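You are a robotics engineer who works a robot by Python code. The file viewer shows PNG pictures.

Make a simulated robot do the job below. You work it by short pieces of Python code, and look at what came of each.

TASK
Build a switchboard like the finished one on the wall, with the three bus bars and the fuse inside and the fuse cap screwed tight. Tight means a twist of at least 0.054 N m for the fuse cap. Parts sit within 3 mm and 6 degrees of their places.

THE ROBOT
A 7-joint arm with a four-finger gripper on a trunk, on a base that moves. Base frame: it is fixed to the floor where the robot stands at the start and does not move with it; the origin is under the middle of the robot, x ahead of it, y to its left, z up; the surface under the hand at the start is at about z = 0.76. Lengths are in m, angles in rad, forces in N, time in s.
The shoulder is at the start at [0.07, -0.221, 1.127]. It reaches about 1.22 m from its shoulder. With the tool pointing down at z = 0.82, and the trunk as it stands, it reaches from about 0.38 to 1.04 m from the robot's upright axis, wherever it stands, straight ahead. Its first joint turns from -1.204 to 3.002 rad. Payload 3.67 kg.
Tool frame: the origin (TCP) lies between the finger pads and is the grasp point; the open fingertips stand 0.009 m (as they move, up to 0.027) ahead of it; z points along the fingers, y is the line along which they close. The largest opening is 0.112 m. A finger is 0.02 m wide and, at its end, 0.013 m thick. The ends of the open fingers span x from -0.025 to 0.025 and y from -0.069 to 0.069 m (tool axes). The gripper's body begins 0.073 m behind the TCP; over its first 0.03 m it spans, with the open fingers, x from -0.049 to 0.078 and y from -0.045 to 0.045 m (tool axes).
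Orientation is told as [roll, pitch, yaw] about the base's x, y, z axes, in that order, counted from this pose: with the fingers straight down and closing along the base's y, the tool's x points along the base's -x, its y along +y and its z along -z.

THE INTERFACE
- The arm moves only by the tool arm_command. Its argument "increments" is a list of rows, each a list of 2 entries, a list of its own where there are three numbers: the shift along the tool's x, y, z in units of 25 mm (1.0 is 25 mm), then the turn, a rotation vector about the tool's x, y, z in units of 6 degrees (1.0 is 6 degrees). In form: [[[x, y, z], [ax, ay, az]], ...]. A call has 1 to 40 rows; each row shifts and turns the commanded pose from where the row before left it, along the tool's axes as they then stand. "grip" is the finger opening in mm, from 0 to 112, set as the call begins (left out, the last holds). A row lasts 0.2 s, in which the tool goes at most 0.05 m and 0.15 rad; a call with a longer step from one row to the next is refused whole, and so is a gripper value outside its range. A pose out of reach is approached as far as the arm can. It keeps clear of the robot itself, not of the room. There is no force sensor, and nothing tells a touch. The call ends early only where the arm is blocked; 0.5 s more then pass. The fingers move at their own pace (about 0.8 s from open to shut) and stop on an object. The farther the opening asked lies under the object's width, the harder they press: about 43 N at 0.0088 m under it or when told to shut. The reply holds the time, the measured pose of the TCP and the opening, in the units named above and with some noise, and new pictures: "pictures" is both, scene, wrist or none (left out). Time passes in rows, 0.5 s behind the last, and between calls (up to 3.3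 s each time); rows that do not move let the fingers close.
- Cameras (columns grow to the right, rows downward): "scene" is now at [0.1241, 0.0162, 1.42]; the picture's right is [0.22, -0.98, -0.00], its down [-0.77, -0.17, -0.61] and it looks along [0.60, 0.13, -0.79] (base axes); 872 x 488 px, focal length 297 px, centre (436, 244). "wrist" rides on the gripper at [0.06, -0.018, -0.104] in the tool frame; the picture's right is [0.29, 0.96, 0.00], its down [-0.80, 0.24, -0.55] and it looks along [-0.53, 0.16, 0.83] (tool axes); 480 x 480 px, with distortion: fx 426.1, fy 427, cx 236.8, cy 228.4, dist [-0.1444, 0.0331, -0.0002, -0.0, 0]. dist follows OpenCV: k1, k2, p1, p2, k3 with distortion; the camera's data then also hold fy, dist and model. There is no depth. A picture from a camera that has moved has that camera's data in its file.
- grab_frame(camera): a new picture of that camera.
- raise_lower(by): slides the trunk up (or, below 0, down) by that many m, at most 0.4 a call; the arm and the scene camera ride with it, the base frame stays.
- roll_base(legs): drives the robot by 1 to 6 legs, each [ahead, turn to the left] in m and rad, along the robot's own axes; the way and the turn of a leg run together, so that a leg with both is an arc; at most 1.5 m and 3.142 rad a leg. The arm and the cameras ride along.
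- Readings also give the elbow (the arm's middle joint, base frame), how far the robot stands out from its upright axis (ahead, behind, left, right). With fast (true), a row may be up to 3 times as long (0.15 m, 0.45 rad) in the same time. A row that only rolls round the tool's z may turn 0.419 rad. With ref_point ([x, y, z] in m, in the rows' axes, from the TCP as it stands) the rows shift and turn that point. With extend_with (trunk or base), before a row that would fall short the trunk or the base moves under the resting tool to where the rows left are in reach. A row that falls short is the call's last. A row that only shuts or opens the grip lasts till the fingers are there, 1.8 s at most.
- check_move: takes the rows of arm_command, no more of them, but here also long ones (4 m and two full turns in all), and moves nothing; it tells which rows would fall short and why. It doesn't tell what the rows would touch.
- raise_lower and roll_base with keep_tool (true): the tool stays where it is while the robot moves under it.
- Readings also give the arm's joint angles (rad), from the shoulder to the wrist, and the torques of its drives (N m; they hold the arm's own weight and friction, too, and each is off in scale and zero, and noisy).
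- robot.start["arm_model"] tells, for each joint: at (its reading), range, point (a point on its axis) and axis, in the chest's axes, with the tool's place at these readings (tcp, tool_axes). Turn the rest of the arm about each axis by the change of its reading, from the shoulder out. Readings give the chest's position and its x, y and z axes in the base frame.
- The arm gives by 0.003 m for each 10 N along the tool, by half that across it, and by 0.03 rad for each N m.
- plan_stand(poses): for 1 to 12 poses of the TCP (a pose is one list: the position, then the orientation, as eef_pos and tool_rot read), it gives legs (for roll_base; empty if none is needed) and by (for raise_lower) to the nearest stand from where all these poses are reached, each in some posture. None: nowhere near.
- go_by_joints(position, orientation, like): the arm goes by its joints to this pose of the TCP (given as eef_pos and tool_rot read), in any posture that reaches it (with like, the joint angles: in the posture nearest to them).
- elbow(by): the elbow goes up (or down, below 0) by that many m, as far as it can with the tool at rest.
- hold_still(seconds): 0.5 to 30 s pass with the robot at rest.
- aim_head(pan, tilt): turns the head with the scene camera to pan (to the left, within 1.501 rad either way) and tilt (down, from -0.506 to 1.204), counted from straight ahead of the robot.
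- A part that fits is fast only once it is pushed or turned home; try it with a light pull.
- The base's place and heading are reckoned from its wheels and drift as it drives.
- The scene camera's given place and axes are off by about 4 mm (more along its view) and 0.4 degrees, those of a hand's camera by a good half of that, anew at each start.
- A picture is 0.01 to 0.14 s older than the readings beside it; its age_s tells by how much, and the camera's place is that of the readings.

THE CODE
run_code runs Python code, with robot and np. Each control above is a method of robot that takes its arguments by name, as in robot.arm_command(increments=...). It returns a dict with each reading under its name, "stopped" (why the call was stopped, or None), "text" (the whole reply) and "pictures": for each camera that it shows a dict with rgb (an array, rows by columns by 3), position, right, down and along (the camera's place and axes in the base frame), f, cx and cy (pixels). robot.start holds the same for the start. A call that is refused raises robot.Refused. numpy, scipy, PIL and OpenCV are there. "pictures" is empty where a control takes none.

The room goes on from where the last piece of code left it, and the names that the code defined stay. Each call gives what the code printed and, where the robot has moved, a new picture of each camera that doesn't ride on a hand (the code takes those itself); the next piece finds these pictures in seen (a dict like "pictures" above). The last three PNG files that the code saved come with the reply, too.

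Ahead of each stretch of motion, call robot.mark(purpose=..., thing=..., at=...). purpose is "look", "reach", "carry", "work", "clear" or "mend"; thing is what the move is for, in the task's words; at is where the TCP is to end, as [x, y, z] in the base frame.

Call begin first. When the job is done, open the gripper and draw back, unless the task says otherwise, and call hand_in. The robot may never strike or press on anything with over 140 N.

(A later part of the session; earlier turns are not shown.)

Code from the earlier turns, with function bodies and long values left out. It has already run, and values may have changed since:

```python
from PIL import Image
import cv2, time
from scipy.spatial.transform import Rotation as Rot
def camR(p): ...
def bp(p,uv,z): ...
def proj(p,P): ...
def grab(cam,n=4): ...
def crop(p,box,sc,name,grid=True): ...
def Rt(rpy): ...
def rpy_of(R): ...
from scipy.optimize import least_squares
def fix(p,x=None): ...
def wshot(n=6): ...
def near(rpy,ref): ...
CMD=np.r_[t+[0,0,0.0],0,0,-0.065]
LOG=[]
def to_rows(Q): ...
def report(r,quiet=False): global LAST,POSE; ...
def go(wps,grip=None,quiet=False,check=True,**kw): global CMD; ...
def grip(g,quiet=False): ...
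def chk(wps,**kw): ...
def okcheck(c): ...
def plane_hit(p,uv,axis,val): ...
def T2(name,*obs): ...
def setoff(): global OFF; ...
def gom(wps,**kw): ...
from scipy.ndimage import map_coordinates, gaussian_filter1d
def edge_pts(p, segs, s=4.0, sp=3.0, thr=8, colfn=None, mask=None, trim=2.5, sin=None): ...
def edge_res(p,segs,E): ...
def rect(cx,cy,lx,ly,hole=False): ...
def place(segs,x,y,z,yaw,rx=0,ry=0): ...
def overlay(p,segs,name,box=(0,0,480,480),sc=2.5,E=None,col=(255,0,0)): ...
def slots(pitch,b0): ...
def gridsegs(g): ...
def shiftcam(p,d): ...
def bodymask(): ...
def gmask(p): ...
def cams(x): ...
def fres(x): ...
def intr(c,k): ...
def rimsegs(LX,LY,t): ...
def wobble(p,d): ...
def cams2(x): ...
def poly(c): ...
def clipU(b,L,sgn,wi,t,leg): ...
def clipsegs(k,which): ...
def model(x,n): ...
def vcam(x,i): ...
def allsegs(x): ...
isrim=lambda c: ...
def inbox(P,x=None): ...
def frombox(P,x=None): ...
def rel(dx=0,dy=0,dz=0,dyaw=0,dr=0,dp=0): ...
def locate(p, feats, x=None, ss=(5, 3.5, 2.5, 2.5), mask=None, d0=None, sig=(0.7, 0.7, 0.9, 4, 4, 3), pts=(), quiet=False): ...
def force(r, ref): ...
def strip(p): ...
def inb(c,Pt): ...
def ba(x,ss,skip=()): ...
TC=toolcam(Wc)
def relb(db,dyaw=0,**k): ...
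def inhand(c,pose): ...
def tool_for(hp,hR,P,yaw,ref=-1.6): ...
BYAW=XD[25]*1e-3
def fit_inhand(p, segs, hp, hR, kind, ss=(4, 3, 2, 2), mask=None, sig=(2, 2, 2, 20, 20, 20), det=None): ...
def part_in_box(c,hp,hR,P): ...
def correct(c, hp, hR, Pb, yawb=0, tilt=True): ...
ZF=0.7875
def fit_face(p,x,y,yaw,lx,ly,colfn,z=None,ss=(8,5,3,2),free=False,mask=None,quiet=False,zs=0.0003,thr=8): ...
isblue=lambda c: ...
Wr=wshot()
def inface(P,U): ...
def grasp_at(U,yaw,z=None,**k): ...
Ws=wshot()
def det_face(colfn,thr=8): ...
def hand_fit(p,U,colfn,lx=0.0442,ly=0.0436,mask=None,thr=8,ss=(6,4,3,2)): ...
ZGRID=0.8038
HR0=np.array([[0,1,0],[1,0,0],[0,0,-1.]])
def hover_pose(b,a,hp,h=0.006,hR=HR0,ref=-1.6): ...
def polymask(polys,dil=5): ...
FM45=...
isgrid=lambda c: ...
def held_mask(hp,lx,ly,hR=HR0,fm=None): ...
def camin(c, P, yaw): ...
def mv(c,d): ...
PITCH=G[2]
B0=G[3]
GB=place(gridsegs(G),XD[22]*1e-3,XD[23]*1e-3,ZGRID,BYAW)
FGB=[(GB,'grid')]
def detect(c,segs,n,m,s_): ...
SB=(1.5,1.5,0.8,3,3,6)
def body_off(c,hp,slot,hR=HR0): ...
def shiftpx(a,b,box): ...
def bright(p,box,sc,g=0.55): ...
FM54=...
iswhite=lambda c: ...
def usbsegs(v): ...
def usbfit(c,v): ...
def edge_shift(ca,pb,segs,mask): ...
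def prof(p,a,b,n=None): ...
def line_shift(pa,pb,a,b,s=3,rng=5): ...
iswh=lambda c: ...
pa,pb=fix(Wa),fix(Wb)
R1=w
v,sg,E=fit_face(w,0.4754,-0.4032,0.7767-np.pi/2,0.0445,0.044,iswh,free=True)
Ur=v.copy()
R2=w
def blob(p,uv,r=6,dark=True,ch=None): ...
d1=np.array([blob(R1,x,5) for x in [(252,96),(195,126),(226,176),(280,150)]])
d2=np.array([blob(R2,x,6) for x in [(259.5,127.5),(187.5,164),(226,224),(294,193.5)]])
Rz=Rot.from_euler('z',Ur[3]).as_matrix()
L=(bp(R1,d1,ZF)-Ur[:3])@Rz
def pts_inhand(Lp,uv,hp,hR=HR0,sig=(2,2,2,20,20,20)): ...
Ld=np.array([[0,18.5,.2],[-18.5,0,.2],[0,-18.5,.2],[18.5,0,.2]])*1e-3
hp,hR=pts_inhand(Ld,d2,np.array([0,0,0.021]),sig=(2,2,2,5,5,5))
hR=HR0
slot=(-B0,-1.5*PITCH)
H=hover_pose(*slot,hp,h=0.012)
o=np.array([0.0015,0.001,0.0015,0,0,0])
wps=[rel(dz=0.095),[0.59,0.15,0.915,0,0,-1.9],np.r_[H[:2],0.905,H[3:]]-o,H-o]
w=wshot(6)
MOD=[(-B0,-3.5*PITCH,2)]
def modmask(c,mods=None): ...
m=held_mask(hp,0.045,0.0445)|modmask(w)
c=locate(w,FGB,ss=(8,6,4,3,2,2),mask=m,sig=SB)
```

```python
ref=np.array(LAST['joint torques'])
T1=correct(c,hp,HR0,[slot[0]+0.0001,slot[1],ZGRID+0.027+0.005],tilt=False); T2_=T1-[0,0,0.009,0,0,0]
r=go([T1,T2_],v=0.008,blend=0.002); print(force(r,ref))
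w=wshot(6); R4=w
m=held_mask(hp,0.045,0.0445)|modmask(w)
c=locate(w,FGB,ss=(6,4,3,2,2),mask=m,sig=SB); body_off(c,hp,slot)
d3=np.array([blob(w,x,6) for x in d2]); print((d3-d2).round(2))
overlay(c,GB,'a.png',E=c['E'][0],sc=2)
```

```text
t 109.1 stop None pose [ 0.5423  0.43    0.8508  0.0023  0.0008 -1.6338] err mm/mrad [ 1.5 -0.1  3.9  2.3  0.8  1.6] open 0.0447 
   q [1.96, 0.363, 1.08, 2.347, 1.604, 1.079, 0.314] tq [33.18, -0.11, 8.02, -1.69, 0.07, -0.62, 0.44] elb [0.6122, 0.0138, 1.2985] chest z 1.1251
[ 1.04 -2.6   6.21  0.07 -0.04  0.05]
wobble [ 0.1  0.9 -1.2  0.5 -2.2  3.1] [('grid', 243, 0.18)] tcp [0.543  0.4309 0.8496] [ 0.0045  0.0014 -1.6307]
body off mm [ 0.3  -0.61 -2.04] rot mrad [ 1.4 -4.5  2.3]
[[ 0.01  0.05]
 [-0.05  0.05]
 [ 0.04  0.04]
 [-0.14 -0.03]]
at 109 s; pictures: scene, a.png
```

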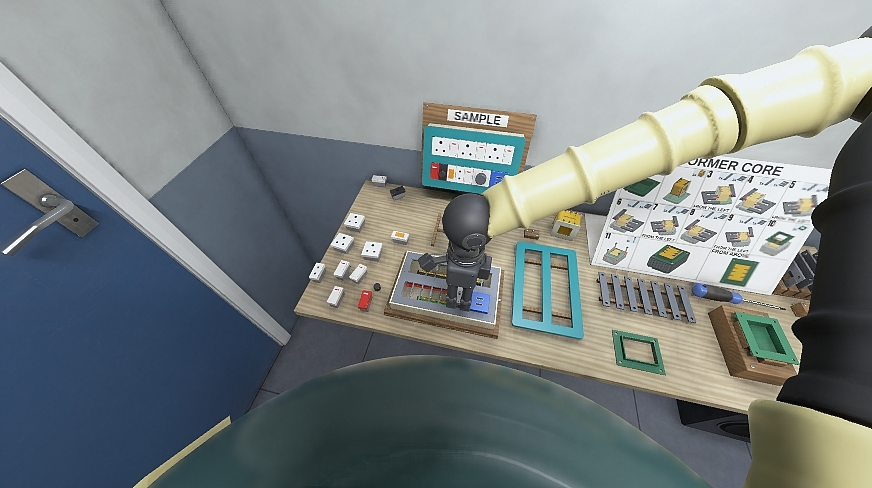

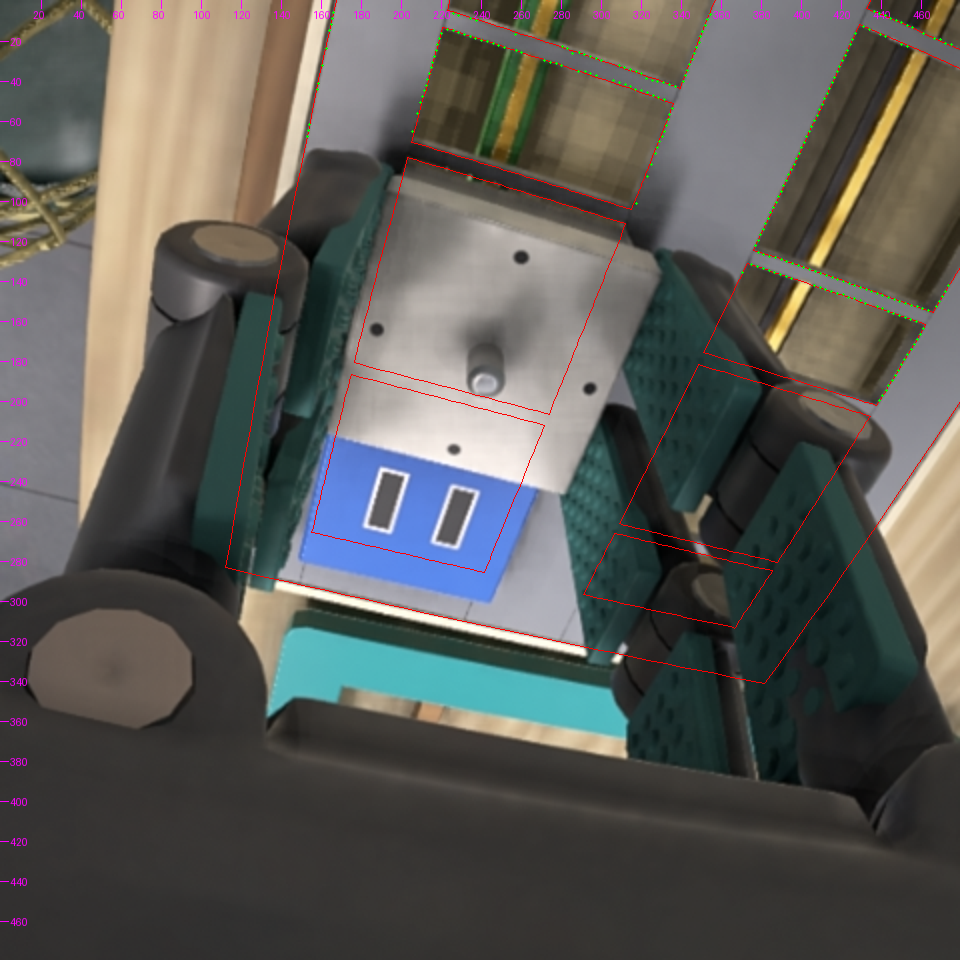

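```python
T0=CMD.copy()
r=go([relb([-0.0001,0.0004,0.0025]),relb([-0.0002,0.0007,0.0025]),relb([-0.0002,0.0007,-0.001])],v=0.004,blend=0.001); print(force(r,ref))
w=wshot(6); R5=w
m=held_mask(hp,0.045,0.0445)|modmask(w)
c=locate(w,FGB,ss=(6,4,3,2,2),mask=m,sig=SB); body_off(c,hp,slot)
d3=np.array([blob(w,x,6) for x in d2]); print((d3-d2).round(2))
overlay(c,GB,'a.png',E=c['E'][0],sc=2)
```

```text
t 109.7 stop None pose [ 0.5431  0.4315  0.8493  0.0047 -0.0021 -1.6324] err mm/mrad [ 2.4  0.7  3.4  4.7 -2.1  3. ] open 0.0447 
   q [1.96, 0.36, 1.079, 2.347, 1.6, 1.079, 0.316] tq [32.0, -0.54, 7.39, -0.75, 0.43, -0.77, 0.57] elb [0.6112, 0.0107, 1.2984] chest z 1.125
[ 2.81 -2.72  8.    0.05 -0.01  0.17]
wobble [-0.6 -0.1 -0.  -0.3 -2.   3.4] [('grid', 235, 0.17)] tcp [0.5429 0.4313 0.8493] [ 0.0068 -0.0022 -1.629 ]
body off mm [ 0.33 -0.42 -2.41] rot mrad [-2.2 -6.8  4.1]
[[ 0.05  0.05]
 [-0.03  0.05]
 [ 0.07  0.05]
 [-0.13 -0.03]]
at 110 s; pictures: scene, a.png
```

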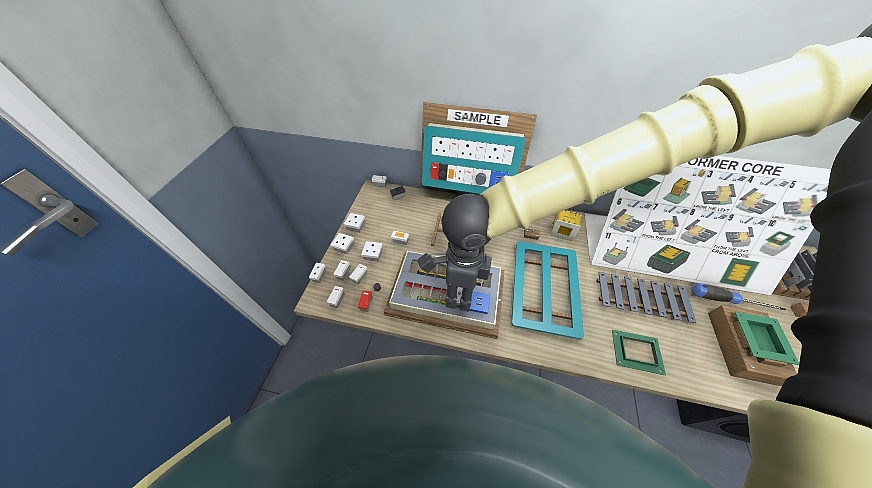

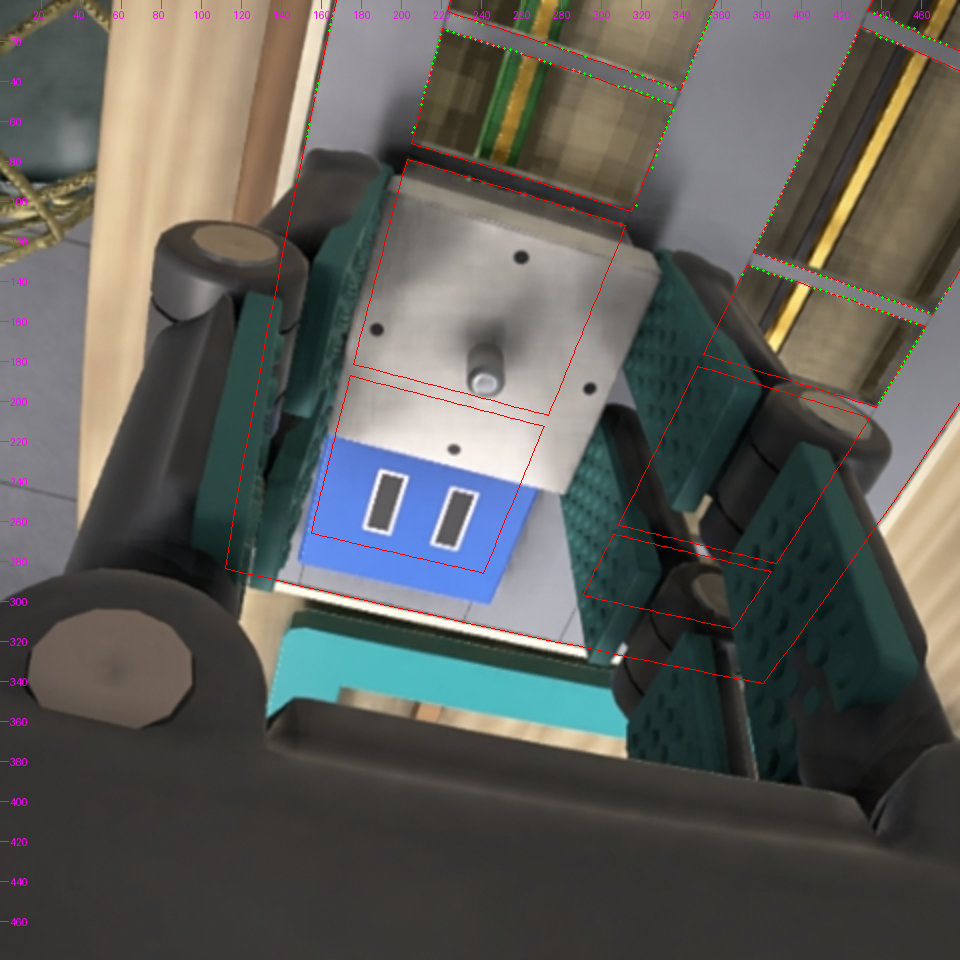

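```python
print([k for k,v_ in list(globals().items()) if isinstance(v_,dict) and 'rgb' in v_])
# side view of the (+x,+y) face, rectified on the body's side plane
def sideview(p,C,yaw,off,name=None,res=0.00008,L=0.028,z0=0.756,z1=0.792):
    n=np.array([np.cos(yaw),np.sin(yaw),0]); t=np.array([-n[1],n[0],0])
    S_,Z=np.meshgrid(np.arange(-L,L,res),np.arange(z1,z0,-res))
    P=np.array([C[0],C[1],0])+n*off+S_[...,None]*t+Z[...,None]*[0,0,1]
    uv=proj(p,P.reshape(-1,3)).reshape(*S_.shape,2).astype(np.float32)
    return cv2.remap(p['rgb'],uv[...,0],uv[...,1],cv2.INTER_CUBIC),S_[0],Z[:,0]
db=np.array([blob(pb,x,6) for x in [(19.5,204),(13.5,265.5)]]); da=np.array([blob(pa,x,4) for x in [(44,203),(38,236.5)]])
for z in (0.7875,0.786):
    Pb_=bp(pb,db,z); Pa_=bp(pa,da,z); print(z,Pb_,np.linalg.norm(Pb_[0]-Pb_[1]),Pa_,np.linalg.norm(Pa_[0]-Pa_[1]))
z=0.7862; Pb_=bp(pb,db,z); yb=0.781; Cb=(Pb_[0]-0.0185*np.array([np.cos(yb),np.sin(yb),0])+Pb_[1]-0.0185*np.array([np.sin(yb),-np.cos(yb),0]))/2; print(Cb)
ims=[]
for off in (0.020,0.0205):
    im,s_,z_=sideview(pb,Cb,yb,off); ims.append(im)
    for zz in (0.762,0.765,0.768,0.771):
        row=im[abs(z_-zz)<0.0008].astype(float).mean((0,2)); g=gaussian_filter1d(row,3,order=1)
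        i=np.argmin(np.where(abs(s_+0.020)<0.003,g,0)); j=np.argmax(np.where(abs(s_-0.020)<0.003,g,0)); print(off,zz,round(s_[i]*1e3,2),round(s_[j]*1e3,2),round((s_[j]-s_[i])*1e3,2))
Image.fromarray(np.vstack(ims)).save('a.png')
```

```text
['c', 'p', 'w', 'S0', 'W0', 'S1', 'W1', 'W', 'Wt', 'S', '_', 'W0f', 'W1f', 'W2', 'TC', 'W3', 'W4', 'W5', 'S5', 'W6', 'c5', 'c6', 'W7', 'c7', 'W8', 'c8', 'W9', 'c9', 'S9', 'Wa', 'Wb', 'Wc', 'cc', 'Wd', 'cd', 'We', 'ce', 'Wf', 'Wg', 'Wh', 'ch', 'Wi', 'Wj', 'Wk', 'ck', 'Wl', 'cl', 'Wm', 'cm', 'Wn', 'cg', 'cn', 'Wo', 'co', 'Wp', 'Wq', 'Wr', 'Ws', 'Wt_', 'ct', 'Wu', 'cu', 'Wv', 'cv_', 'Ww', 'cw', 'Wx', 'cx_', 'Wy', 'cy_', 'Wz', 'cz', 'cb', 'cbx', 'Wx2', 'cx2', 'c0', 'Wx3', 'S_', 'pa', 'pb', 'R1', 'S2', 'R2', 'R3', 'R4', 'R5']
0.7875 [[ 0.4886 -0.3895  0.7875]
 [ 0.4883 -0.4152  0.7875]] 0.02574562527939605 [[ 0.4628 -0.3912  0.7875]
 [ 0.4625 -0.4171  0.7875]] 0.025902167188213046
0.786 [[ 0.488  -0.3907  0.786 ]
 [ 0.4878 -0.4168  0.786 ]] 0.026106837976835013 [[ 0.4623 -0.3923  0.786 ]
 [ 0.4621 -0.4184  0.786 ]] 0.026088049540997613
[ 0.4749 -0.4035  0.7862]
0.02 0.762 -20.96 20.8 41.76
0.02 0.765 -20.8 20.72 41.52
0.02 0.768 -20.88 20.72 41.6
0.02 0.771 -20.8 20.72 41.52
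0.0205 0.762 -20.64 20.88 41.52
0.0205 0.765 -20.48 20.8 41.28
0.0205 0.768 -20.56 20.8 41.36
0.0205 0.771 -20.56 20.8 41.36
at 110 s; pictures: a.png
```

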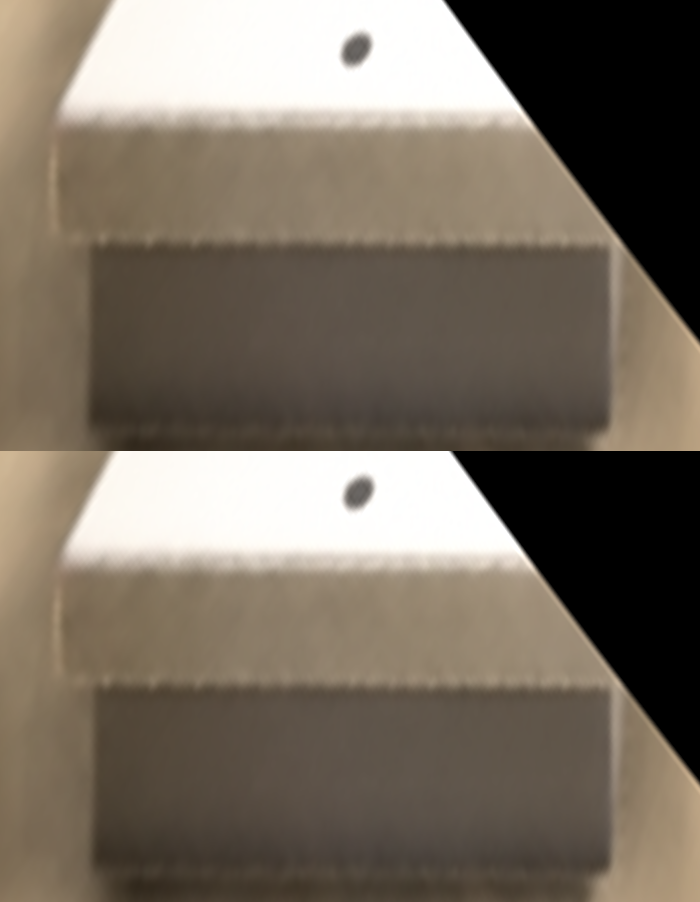

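```python
z=0.7862; Pa_=bp(pa,da,z); Ca=(Pa_[0]-0.0185*np.array([-np.sin(yb),np.cos(yb),0])+Pa_[1]+0.0185*np.array([np.cos(yb),np.sin(yb),0]))/2; print(Ca)
ims=[]
for off in (0.020,0.0205):
    im,s_,z_=sideview(pa,Ca,yb+np.pi/2,off); ims.append(im)
    for zz in (0.762,0.765,0.768):
        row=im[abs(z_-zz)<0.0012].astype(float).mean((0,2)); g=gaussian_filter1d(row,4,order=1)
        i=np.argmax(np.where(abs(s_+0.020)<0.003,abs(g),0)); j=np.argmax(np.where(abs(s_-0.020)<0.003,abs(g),0)); print(off,zz,round(s_[i]*1e3,2),round(s_[j]*1e3,2),round((s_[j]-s_[i])*1e3,2))
Image.fromarray(np.vstack(ims)).save('a.png')
nm=['Wo','Wp','Wq','Wr','Ws','Wt_','Wu','Wv','Ww','W2','W3','W4']
th=[cv2.resize(globals()[k]['rgb'],(360,360)) for k in nm]
Image.fromarray(np.vstack([np.hstack(th[i:i+4]) for i in (0,4,8)])).save('b.png')
```

```text
[ 0.4753 -0.4052  0.7862]
0.02 0.762 -22.16 22.4 44.56
0.02 0.765 -18.64 22.16 40.8
0.02 0.768 -18.56 21.2 39.76
0.0205 0.762 -22.08 21.2 43.28
0.0205 0.765 -19.6 21.2 40.8
0.0205 0.768 -19.76 20.56 40.32
at 110 s; pictures: a.png, b.png
```

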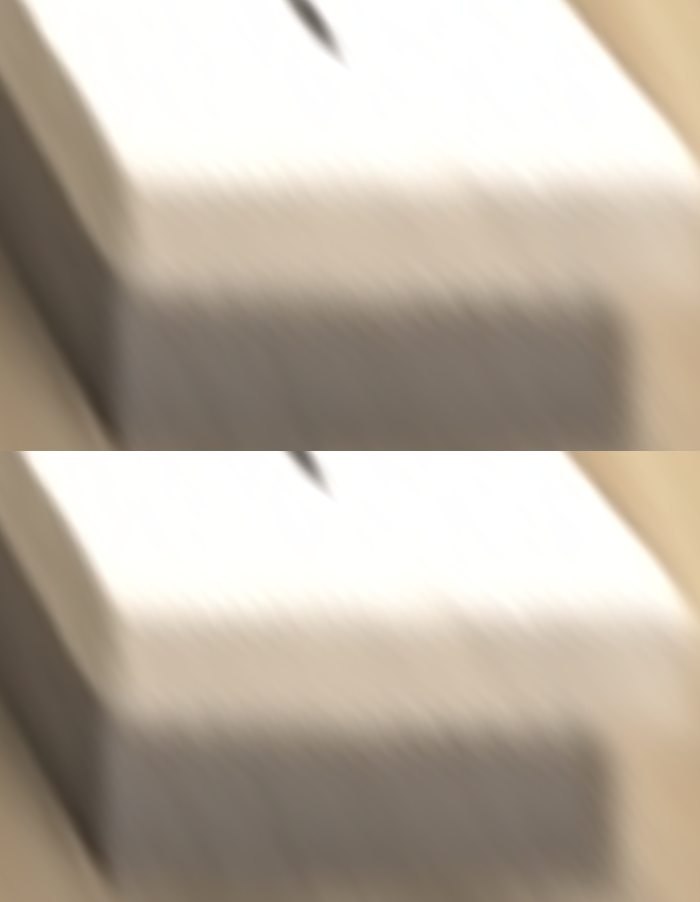

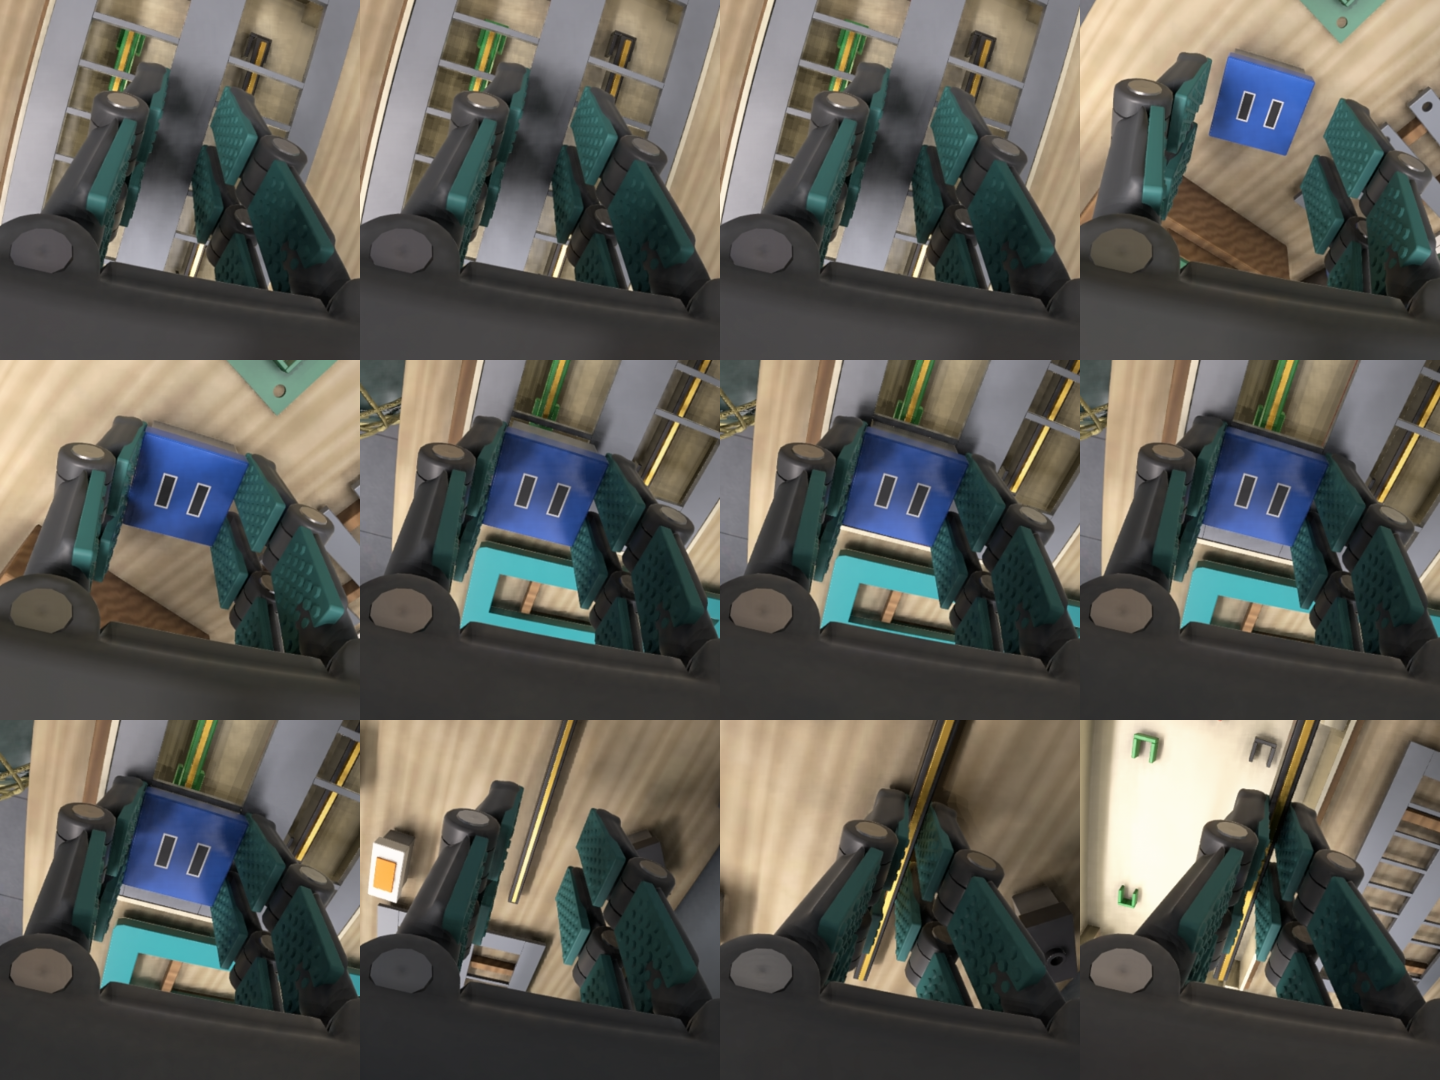

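```python
A_=[bright(Wr,(185,55,325,135),8,0.7),bright(R1,(185,45,325,125),8,0.7)]
Image.fromarray(np.vstack(A_)).save('a.png')
A_=[bright(Ws,(185,70,345,150),7,0.7),bright(R2,(185,70,345,150),7,0.7)]
Image.fromarray(np.vstack(A_)).save('b.png')
vv,sg,E=fit_face(fix(Wr),*bp(fix(Wr),(262,140),ZF)[:2],rpy_of(fix(Wr)['R'])[2]+np.pi/2,0.0445,0.044,isblue,free=True)
```

```text
numpy/_core/fromnumeric.py:3860: RuntimeWarning: Mean of empty slice.
  return _methods._mean(a, axis=axis, dtype=dtype,
numpy/_core/_methods.py:144: RuntimeWarning: invalid value encountered in scalar divide
  ret = ret.dtype.type(ret / rcount)
face [526.9 -61.6 787.5 388.8  44.5  44. ] [0 0 0 0] nan
at 110 s; pictures: a.png, b.png
```

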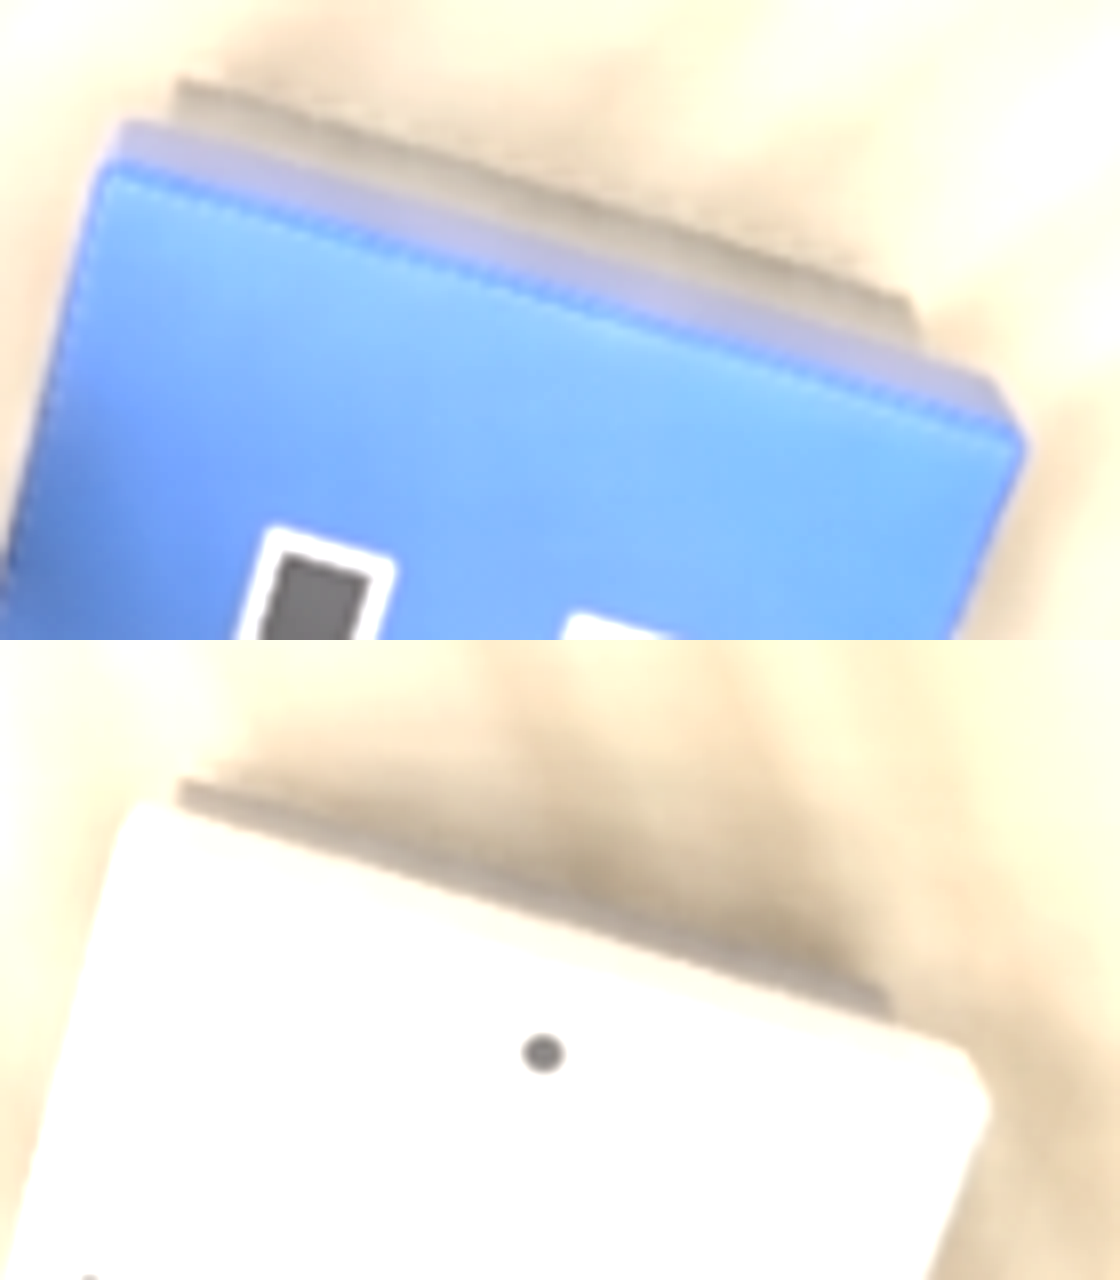

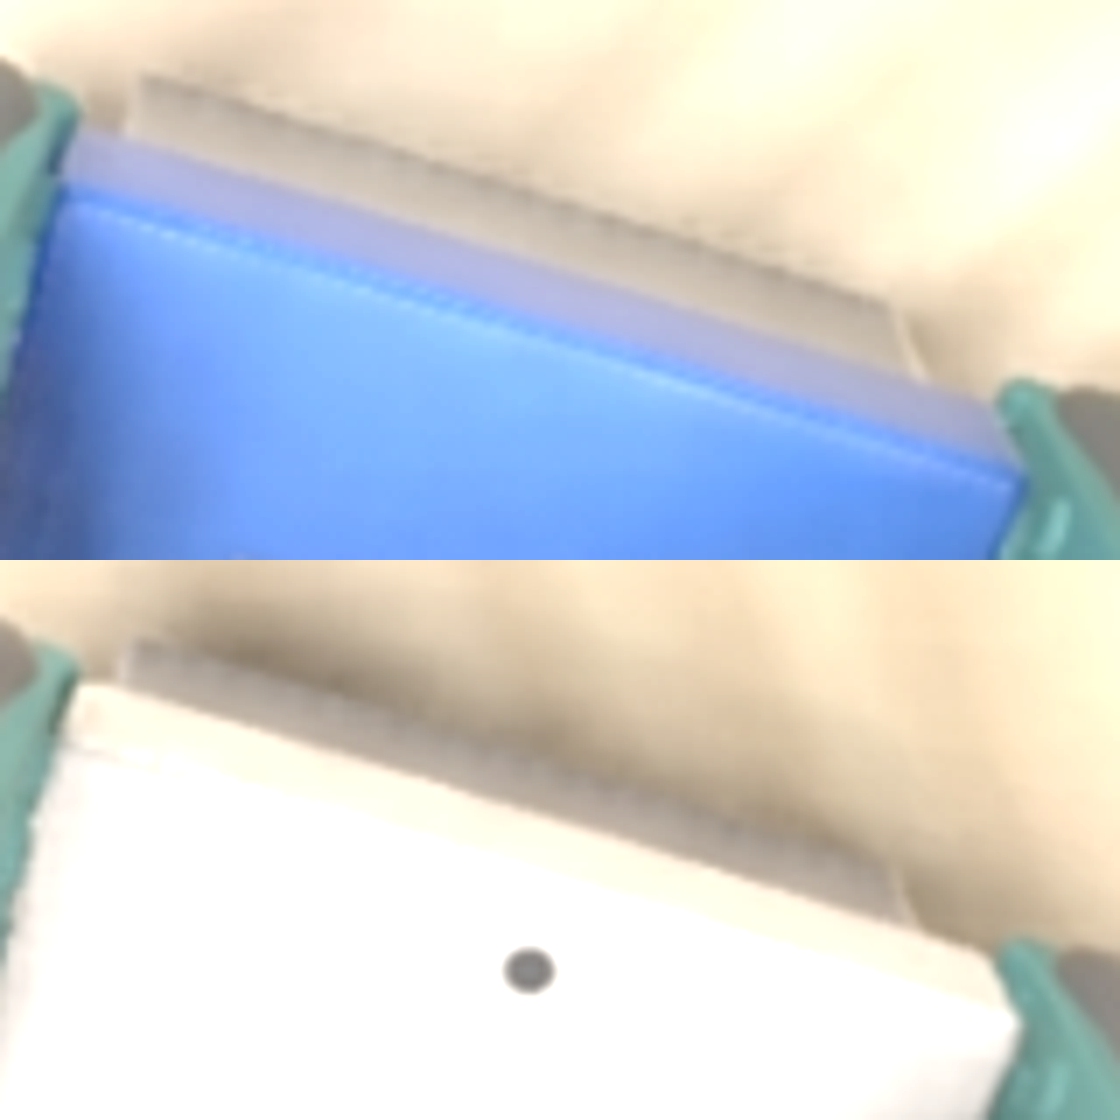

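```python
robot.mark(purpose='mend',thing='regulator',at=list(hover_pose(*slot,hp,h=0.013)[:3]))
r=go(rel(dz=0.0175),v=0.01); print(force(r,ref))
w=wshot(6); R6=w
m=held_mask(hp,0.045,0.0445)|modmask(w)
c=locate(w,FGB,ss=(6,4,3,2,2),mask=m,sig=SB); body_off(c,hp,slot)
overlay(c,GB,'a.png',E=c['E'][0],sc=2)
```

```text
t 111.5 stop None pose [ 0.5429  0.4304  0.8647 -0.0004  0.0031 -1.6348] err mm/mrad [ 2.3 -0.4  1.3 -0.4  3.1  0.6] open 0.0447 
   q [1.981, 0.374, 1.098, 2.351, 1.641, 1.086, 0.3] tq [35.62, 0.85, 9.46, -2.07, -0.02, 0.1, 0.37] elb [0.6054, 0.0068, 1.309] chest z 1.125
[ 0.18 -0.56  0.09  0.28  0.   -0.02]
wobble [ 0.   1.7  0.1 -5.5  1.5  1.7] [('grid', 278, 0.16)] tcp [0.5426 0.4308 0.8648] [-0.0015 -0.0025 -1.6331]
body off mm [-0.33 -0.92 13.15] rot mrad [-2.5  1.5 -0.1]
at 111 s; pictures: scene, a.png
```

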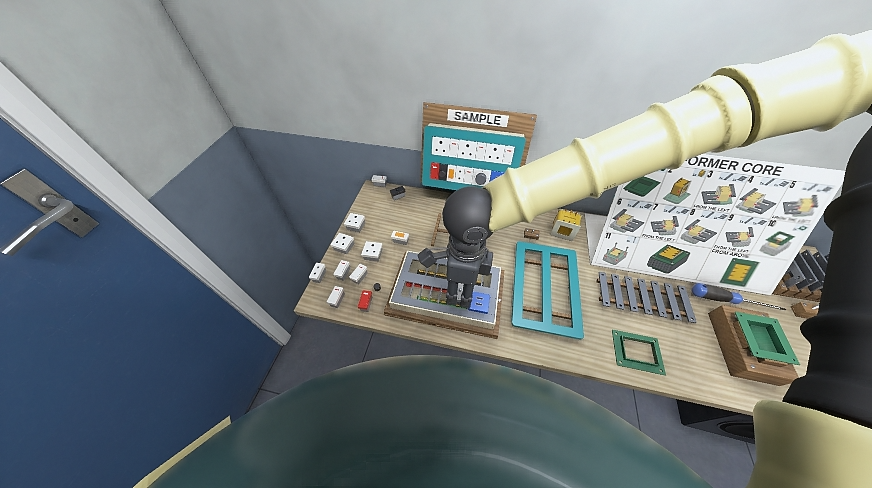

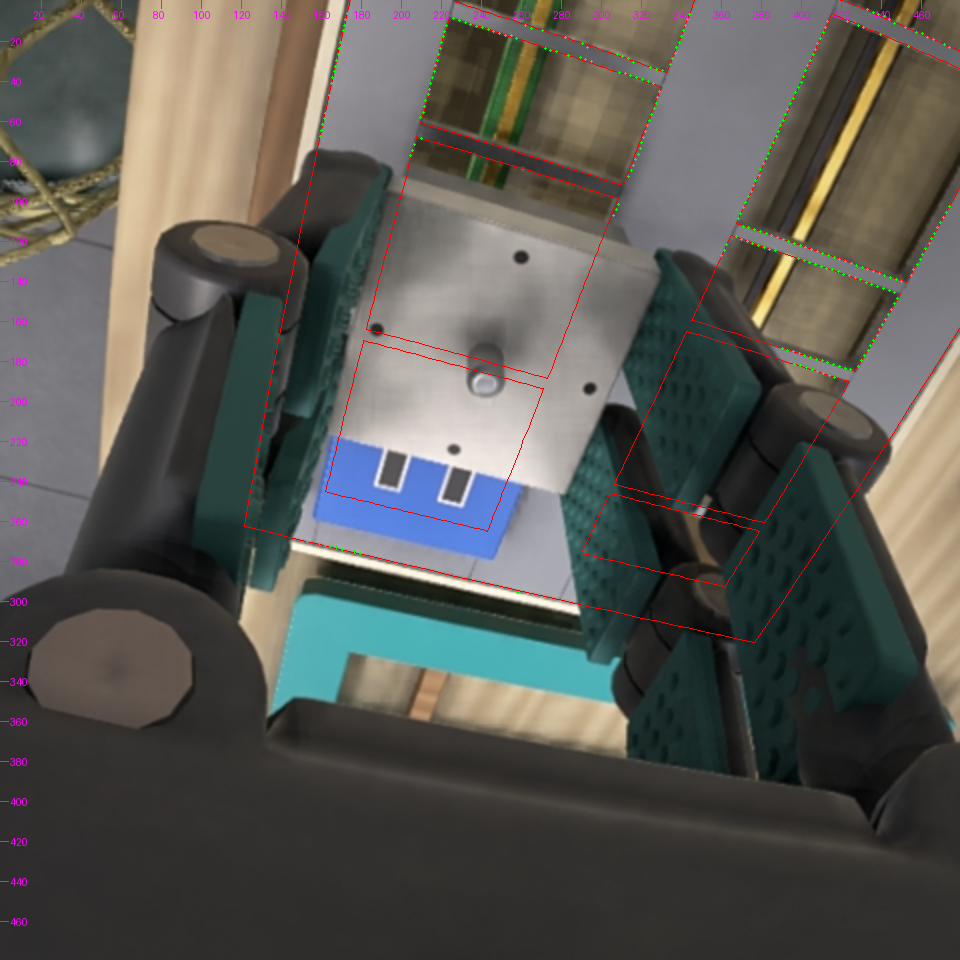

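```python
HR1=np.diag([-1.,1,-1])
Hn=correct(c,hp,HR1,[slot[0],slot[1],ZGRID+0.027+0.0125],tilt=False) if False else None
Hn=CMD.copy(); Hn[5]+=np.pi/2
# keep the part's centre over the slot
Pnow=frombox(inb(c,hp)); Pw=frombox([slot[0],slot[1],ZGRID+0.027+0.0125])
Hn[:3]+=Pw-Pnow+(Rt(CMD[3:])@hp-Rt(Hn[3:])@hp)
mid=(CMD+Hn)/2; mid[2]+=0.004
r=go([mid,Hn],w=0.3,acc=0.02,blend=0.2)
w=wshot(6); R7=w
m=held_mask(hp,0.045,0.0445)|modmask(w)
c=locate(w,FGB,ss=(10,8,6,4,3,2,2),mask=m,sig=SB); body_off(c,hp,slot,hR=HR1)
overlay(c,GB,'a.png',E=c['E'][0],sc=2)
```

```text
t 113.4 stop None pose [ 0.5429  0.4308  0.8644  0.001   0.0035 -0.0643] err mm/mrad [ 1.5 -0.4  1.7  1.   3.5  0.3] open 0.0447 
   q [1.944, 0.389, 1.129, 2.349, 1.625, 1.122, -1.271] tq [35.76, 1.63, 9.61, -2.33, -0.01, 0.05, 0.47] elb [0.6099, -0.0019, 1.293] chest z 1.1261
wobble [ 0.2  0.7  0.2 -2.2  1.4 -0.2] [('grid', 454, 0.09)] tcp [0.5428 0.4311 0.8646] [-0.0012  0.0048 -0.0644]
body off mm [-0.72 -0.33 12.91] rot mrad [-1.2  4.8 -2.2]
at 113 s; pictures: scene, a.png
```

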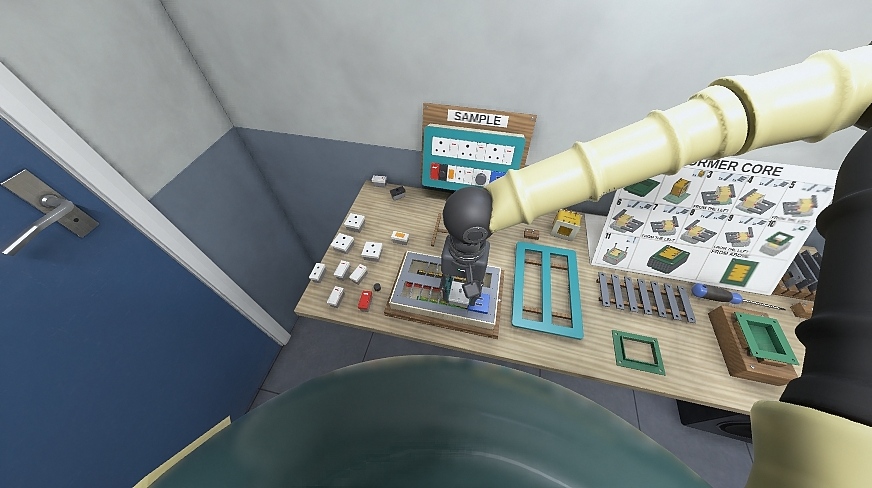

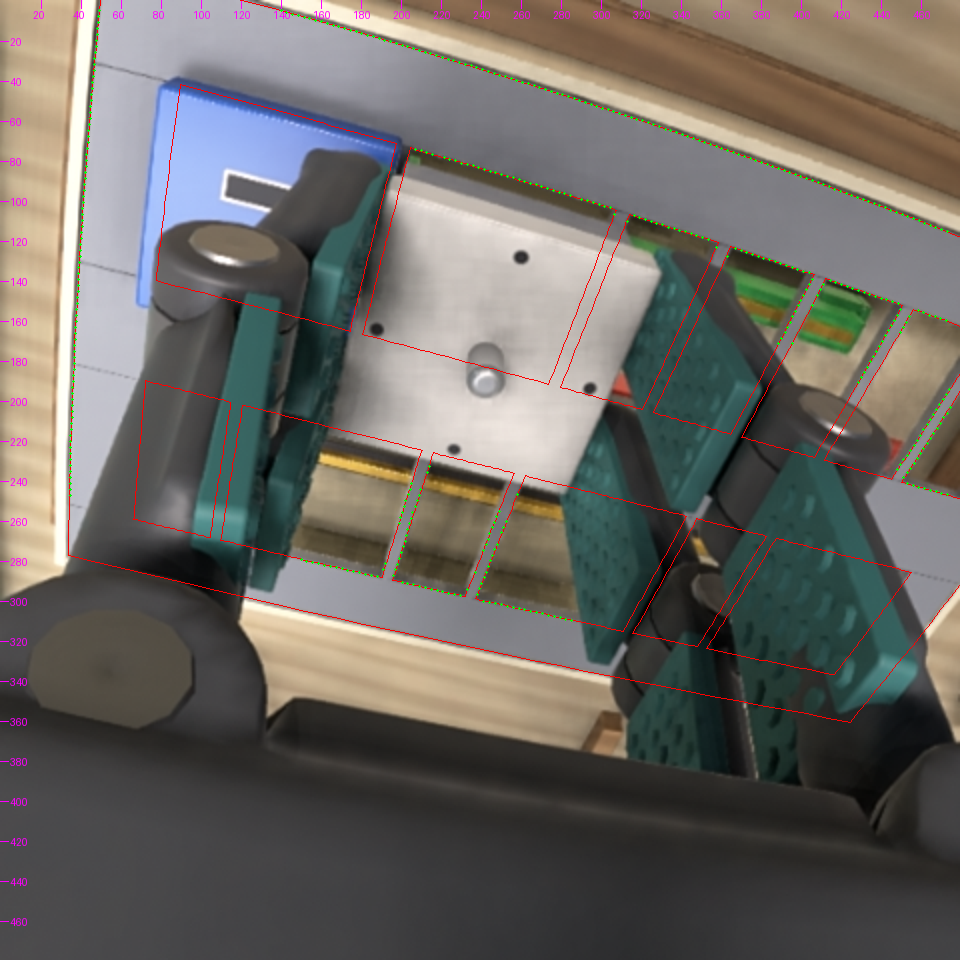

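```python
robot.mark(purpose='carry',thing='regulator',at=list(frombox([slot[0],slot[1],ZGRID+0.027-0.007+hp[2]])))
ref=np.array(LAST['joint torques'])
T1=correct(c,hp,HR1,[slot[0],slot[1]+0.0001,ZGRID+0.027+0.006],tilt=False); T2_=T1-[0,0,0.0125,0,0,0]
r=go([T1,T2_],v=0.006,blend=0.002); print(force(r,ref))
w=wshot(6); R8=w
m=held_mask(hp,0.045,0.0445)|modmask(w)
c=locate(w,FGB,ss=(6,4,3,2,2),mask=m,sig=SB); body_off(c,hp,slot,hR=HR1)
d3=np.array([blob(w,x,6) for x in d2]); print((d3-d2).round(2))
overlay(c,GB,'a.png',E=c['E'][0],sc=2)
```

```text
t 114.5 stop None pose [ 0.5437  0.4316  0.844   0.0035  0.0019 -0.0656] err mm/mrad [ 1.7 -0.   0.6  3.5  1.9 -3.2] open 0.0447 
   q [1.92, 0.377, 1.101, 2.344, 1.58, 1.107, -1.25] tq [35.98, 0.11, 8.55, -0.19, 0.53, 0.06, 0.43] elb [0.6167, 0.0053, 1.2804] chest z 1.1261
[ 3.6   0.49  0.45  0.09  0.2  -0.05]
wobble [ 0.2  0.4  1.1 -3.1  0.2  0.6] [('grid', 457, 0.12)] tcp [0.5438 0.4313 0.845 ] [ 0.0004  0.0019 -0.065 ]
body off mm [ 0.42  0.07 -6.64] rot mrad [ 0.4  1.9 -2.8]
[[-0.01  0.03]
 [-0.13 -0.08]
 [ 0.04  0.11]
 [-0.15 -0.  ]]
at 115 s; pictures: scene, a.png
```

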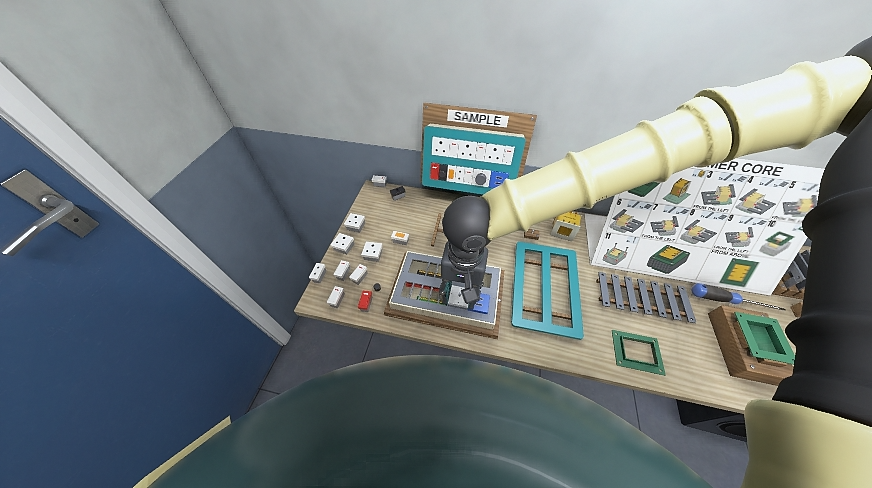

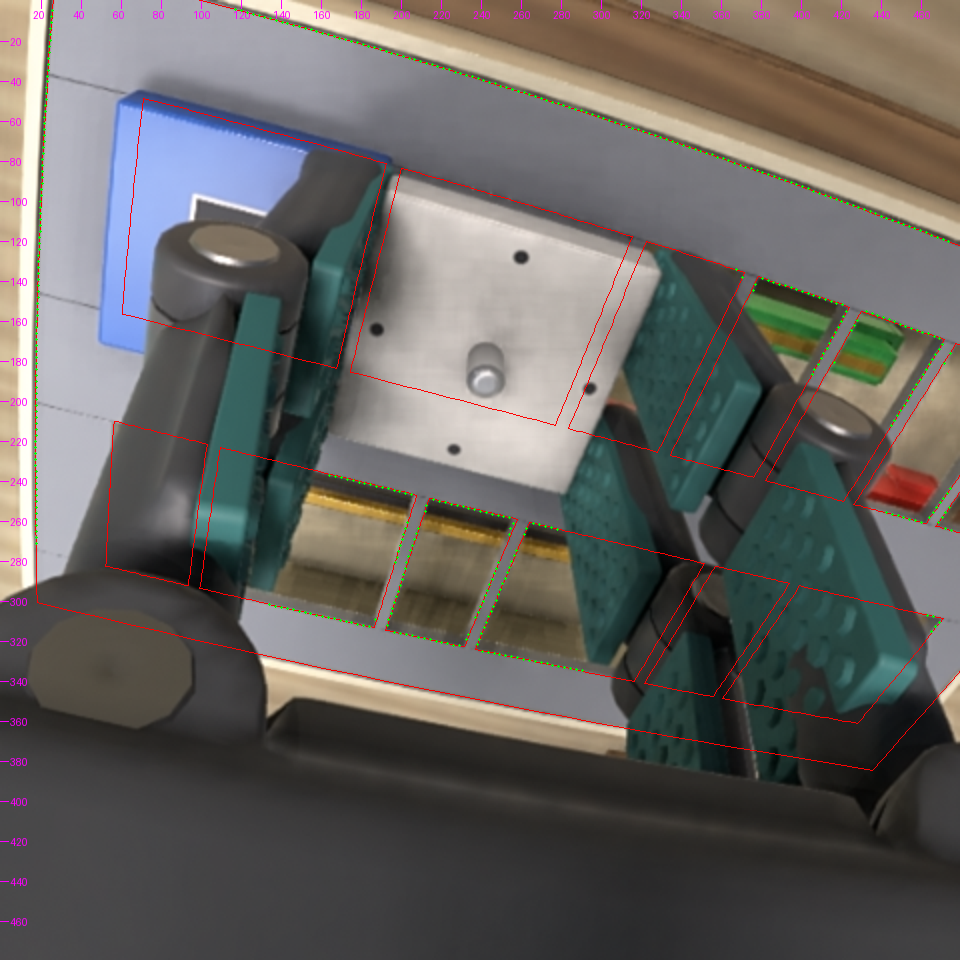

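```python
r=grip(51)
w=wshot(6); R9=w
c=locate(w,FGB,ss=(4,3,2,2),mask=held_mask(hp,0.045,0.0445,fm=FM45|FM54)|modmask(w,MOD+[(slot[0],slot[1],2)]),sig=SB)
for hh in (0.0092,0.013,0.02): print(hh,proj(c,frombox(np.array([slot[0],slot[1],ZGRID+hh])+Ld)).round(1).tolist())
overlay(c,place(rect(0,0,0.045,0.0444),*frombox([slot[0],slot[1],ZGRID+0.0092]),BYAW),'a.png',sc=2)
```

```text
t 115.1 stop None pose [ 0.5441  0.4323  0.845   0.0015  0.0024 -0.0659] err mm/mrad [ 2.1  0.6  1.6  1.5  2.4 -3.6] open 0.0505 
   q [1.92, 0.374, 1.101, 2.344, 1.58, 1.107, -1.25] tq [36.07, 1.49, 9.68, -1.5, 0.05, 0.02, 0.35] elb [0.6167, 0.0063, 1.2817] chest z 1.1261
wobble [-0.7  0.6 -0.2 -2.9 -0.8  1.2] [('grid', 425, 0.1)] tcp [0.5436 0.4323 0.8448] [-0.0013  0.0014 -0.0648]
0.0092 [[289.1, 177.5], [255.9, 115.1], [188.6, 150.0], [225.4, 207.2]]
0.013 [[290.2, 182.4], [256.3, 118.9], [187.4, 154.4], [225.2, 212.6]]
0.02 [[292.3, 192.1], [257.1, 126.5], [185.2, 163.2], [224.6, 223.0]]
at 115 s; pictures: scene, a.png
```

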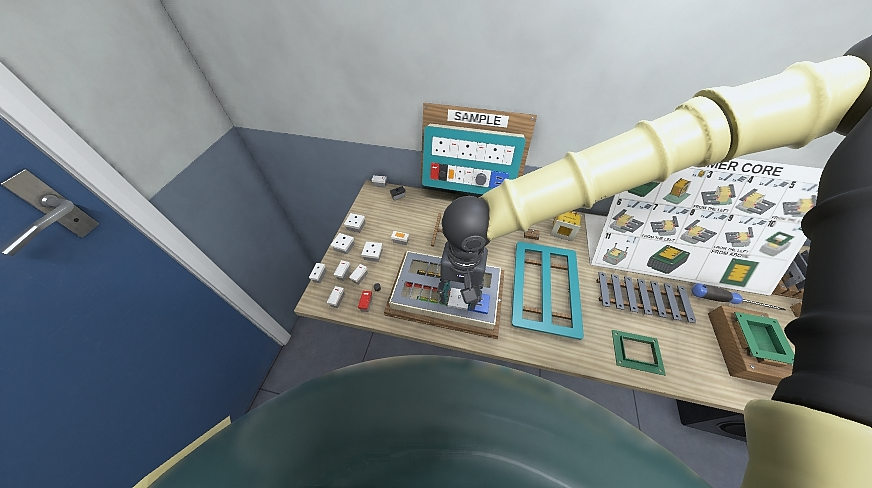

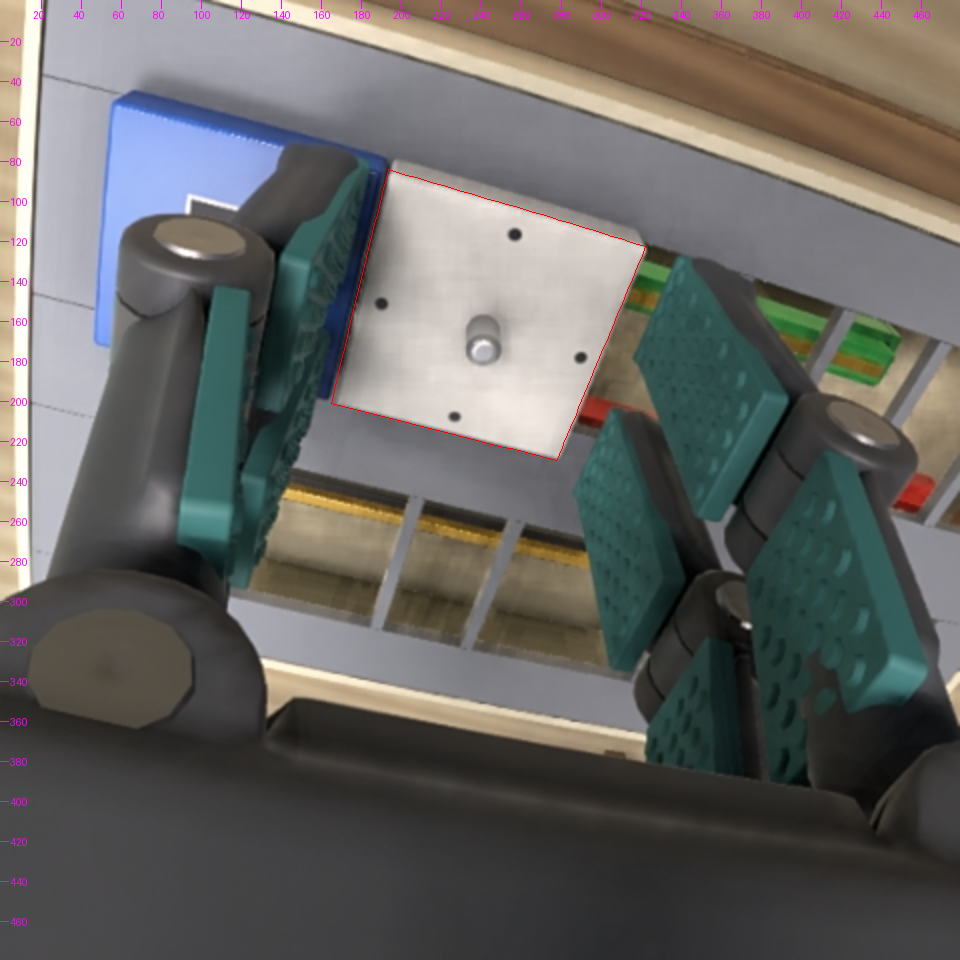

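```python
robot.mark(purpose='work',thing='regulator',at=[0.5435,0.4316,0.8418])
r=grip(14,quiet=True); ref=np.array(LAST['joint torques']); z0=CMD[2]
r=go(rel(dx=-0.0005,dy=-0.0003,dz=-0.0145),v=0.008); print(force(r,ref))
w=wshot(4); R10=w; crop(w,(0,0,480,480),2,'a.png')
```

```text
t 116.5 stop None pose [ 0.5439  0.4305  0.8419  0.0006  0.0009 -0.0642] err mm/mrad [ 2.4 -0.9 13.   0.6  0.9 -1.8] open 0.0136 
   q [1.916, 0.372, 1.096, 2.342, 1.573, 1.103, -1.248] tq [23.75, -3.08, -1.69, -0.93, -0.5, -0.88, 0.39] elb [0.6207, 0.0073, 1.2752] chest z 1.1276
[ 0.42 -4.57 35.07 -0.05  0.3  -0.  ]
at 117 s; pictures: scene, a.png
```

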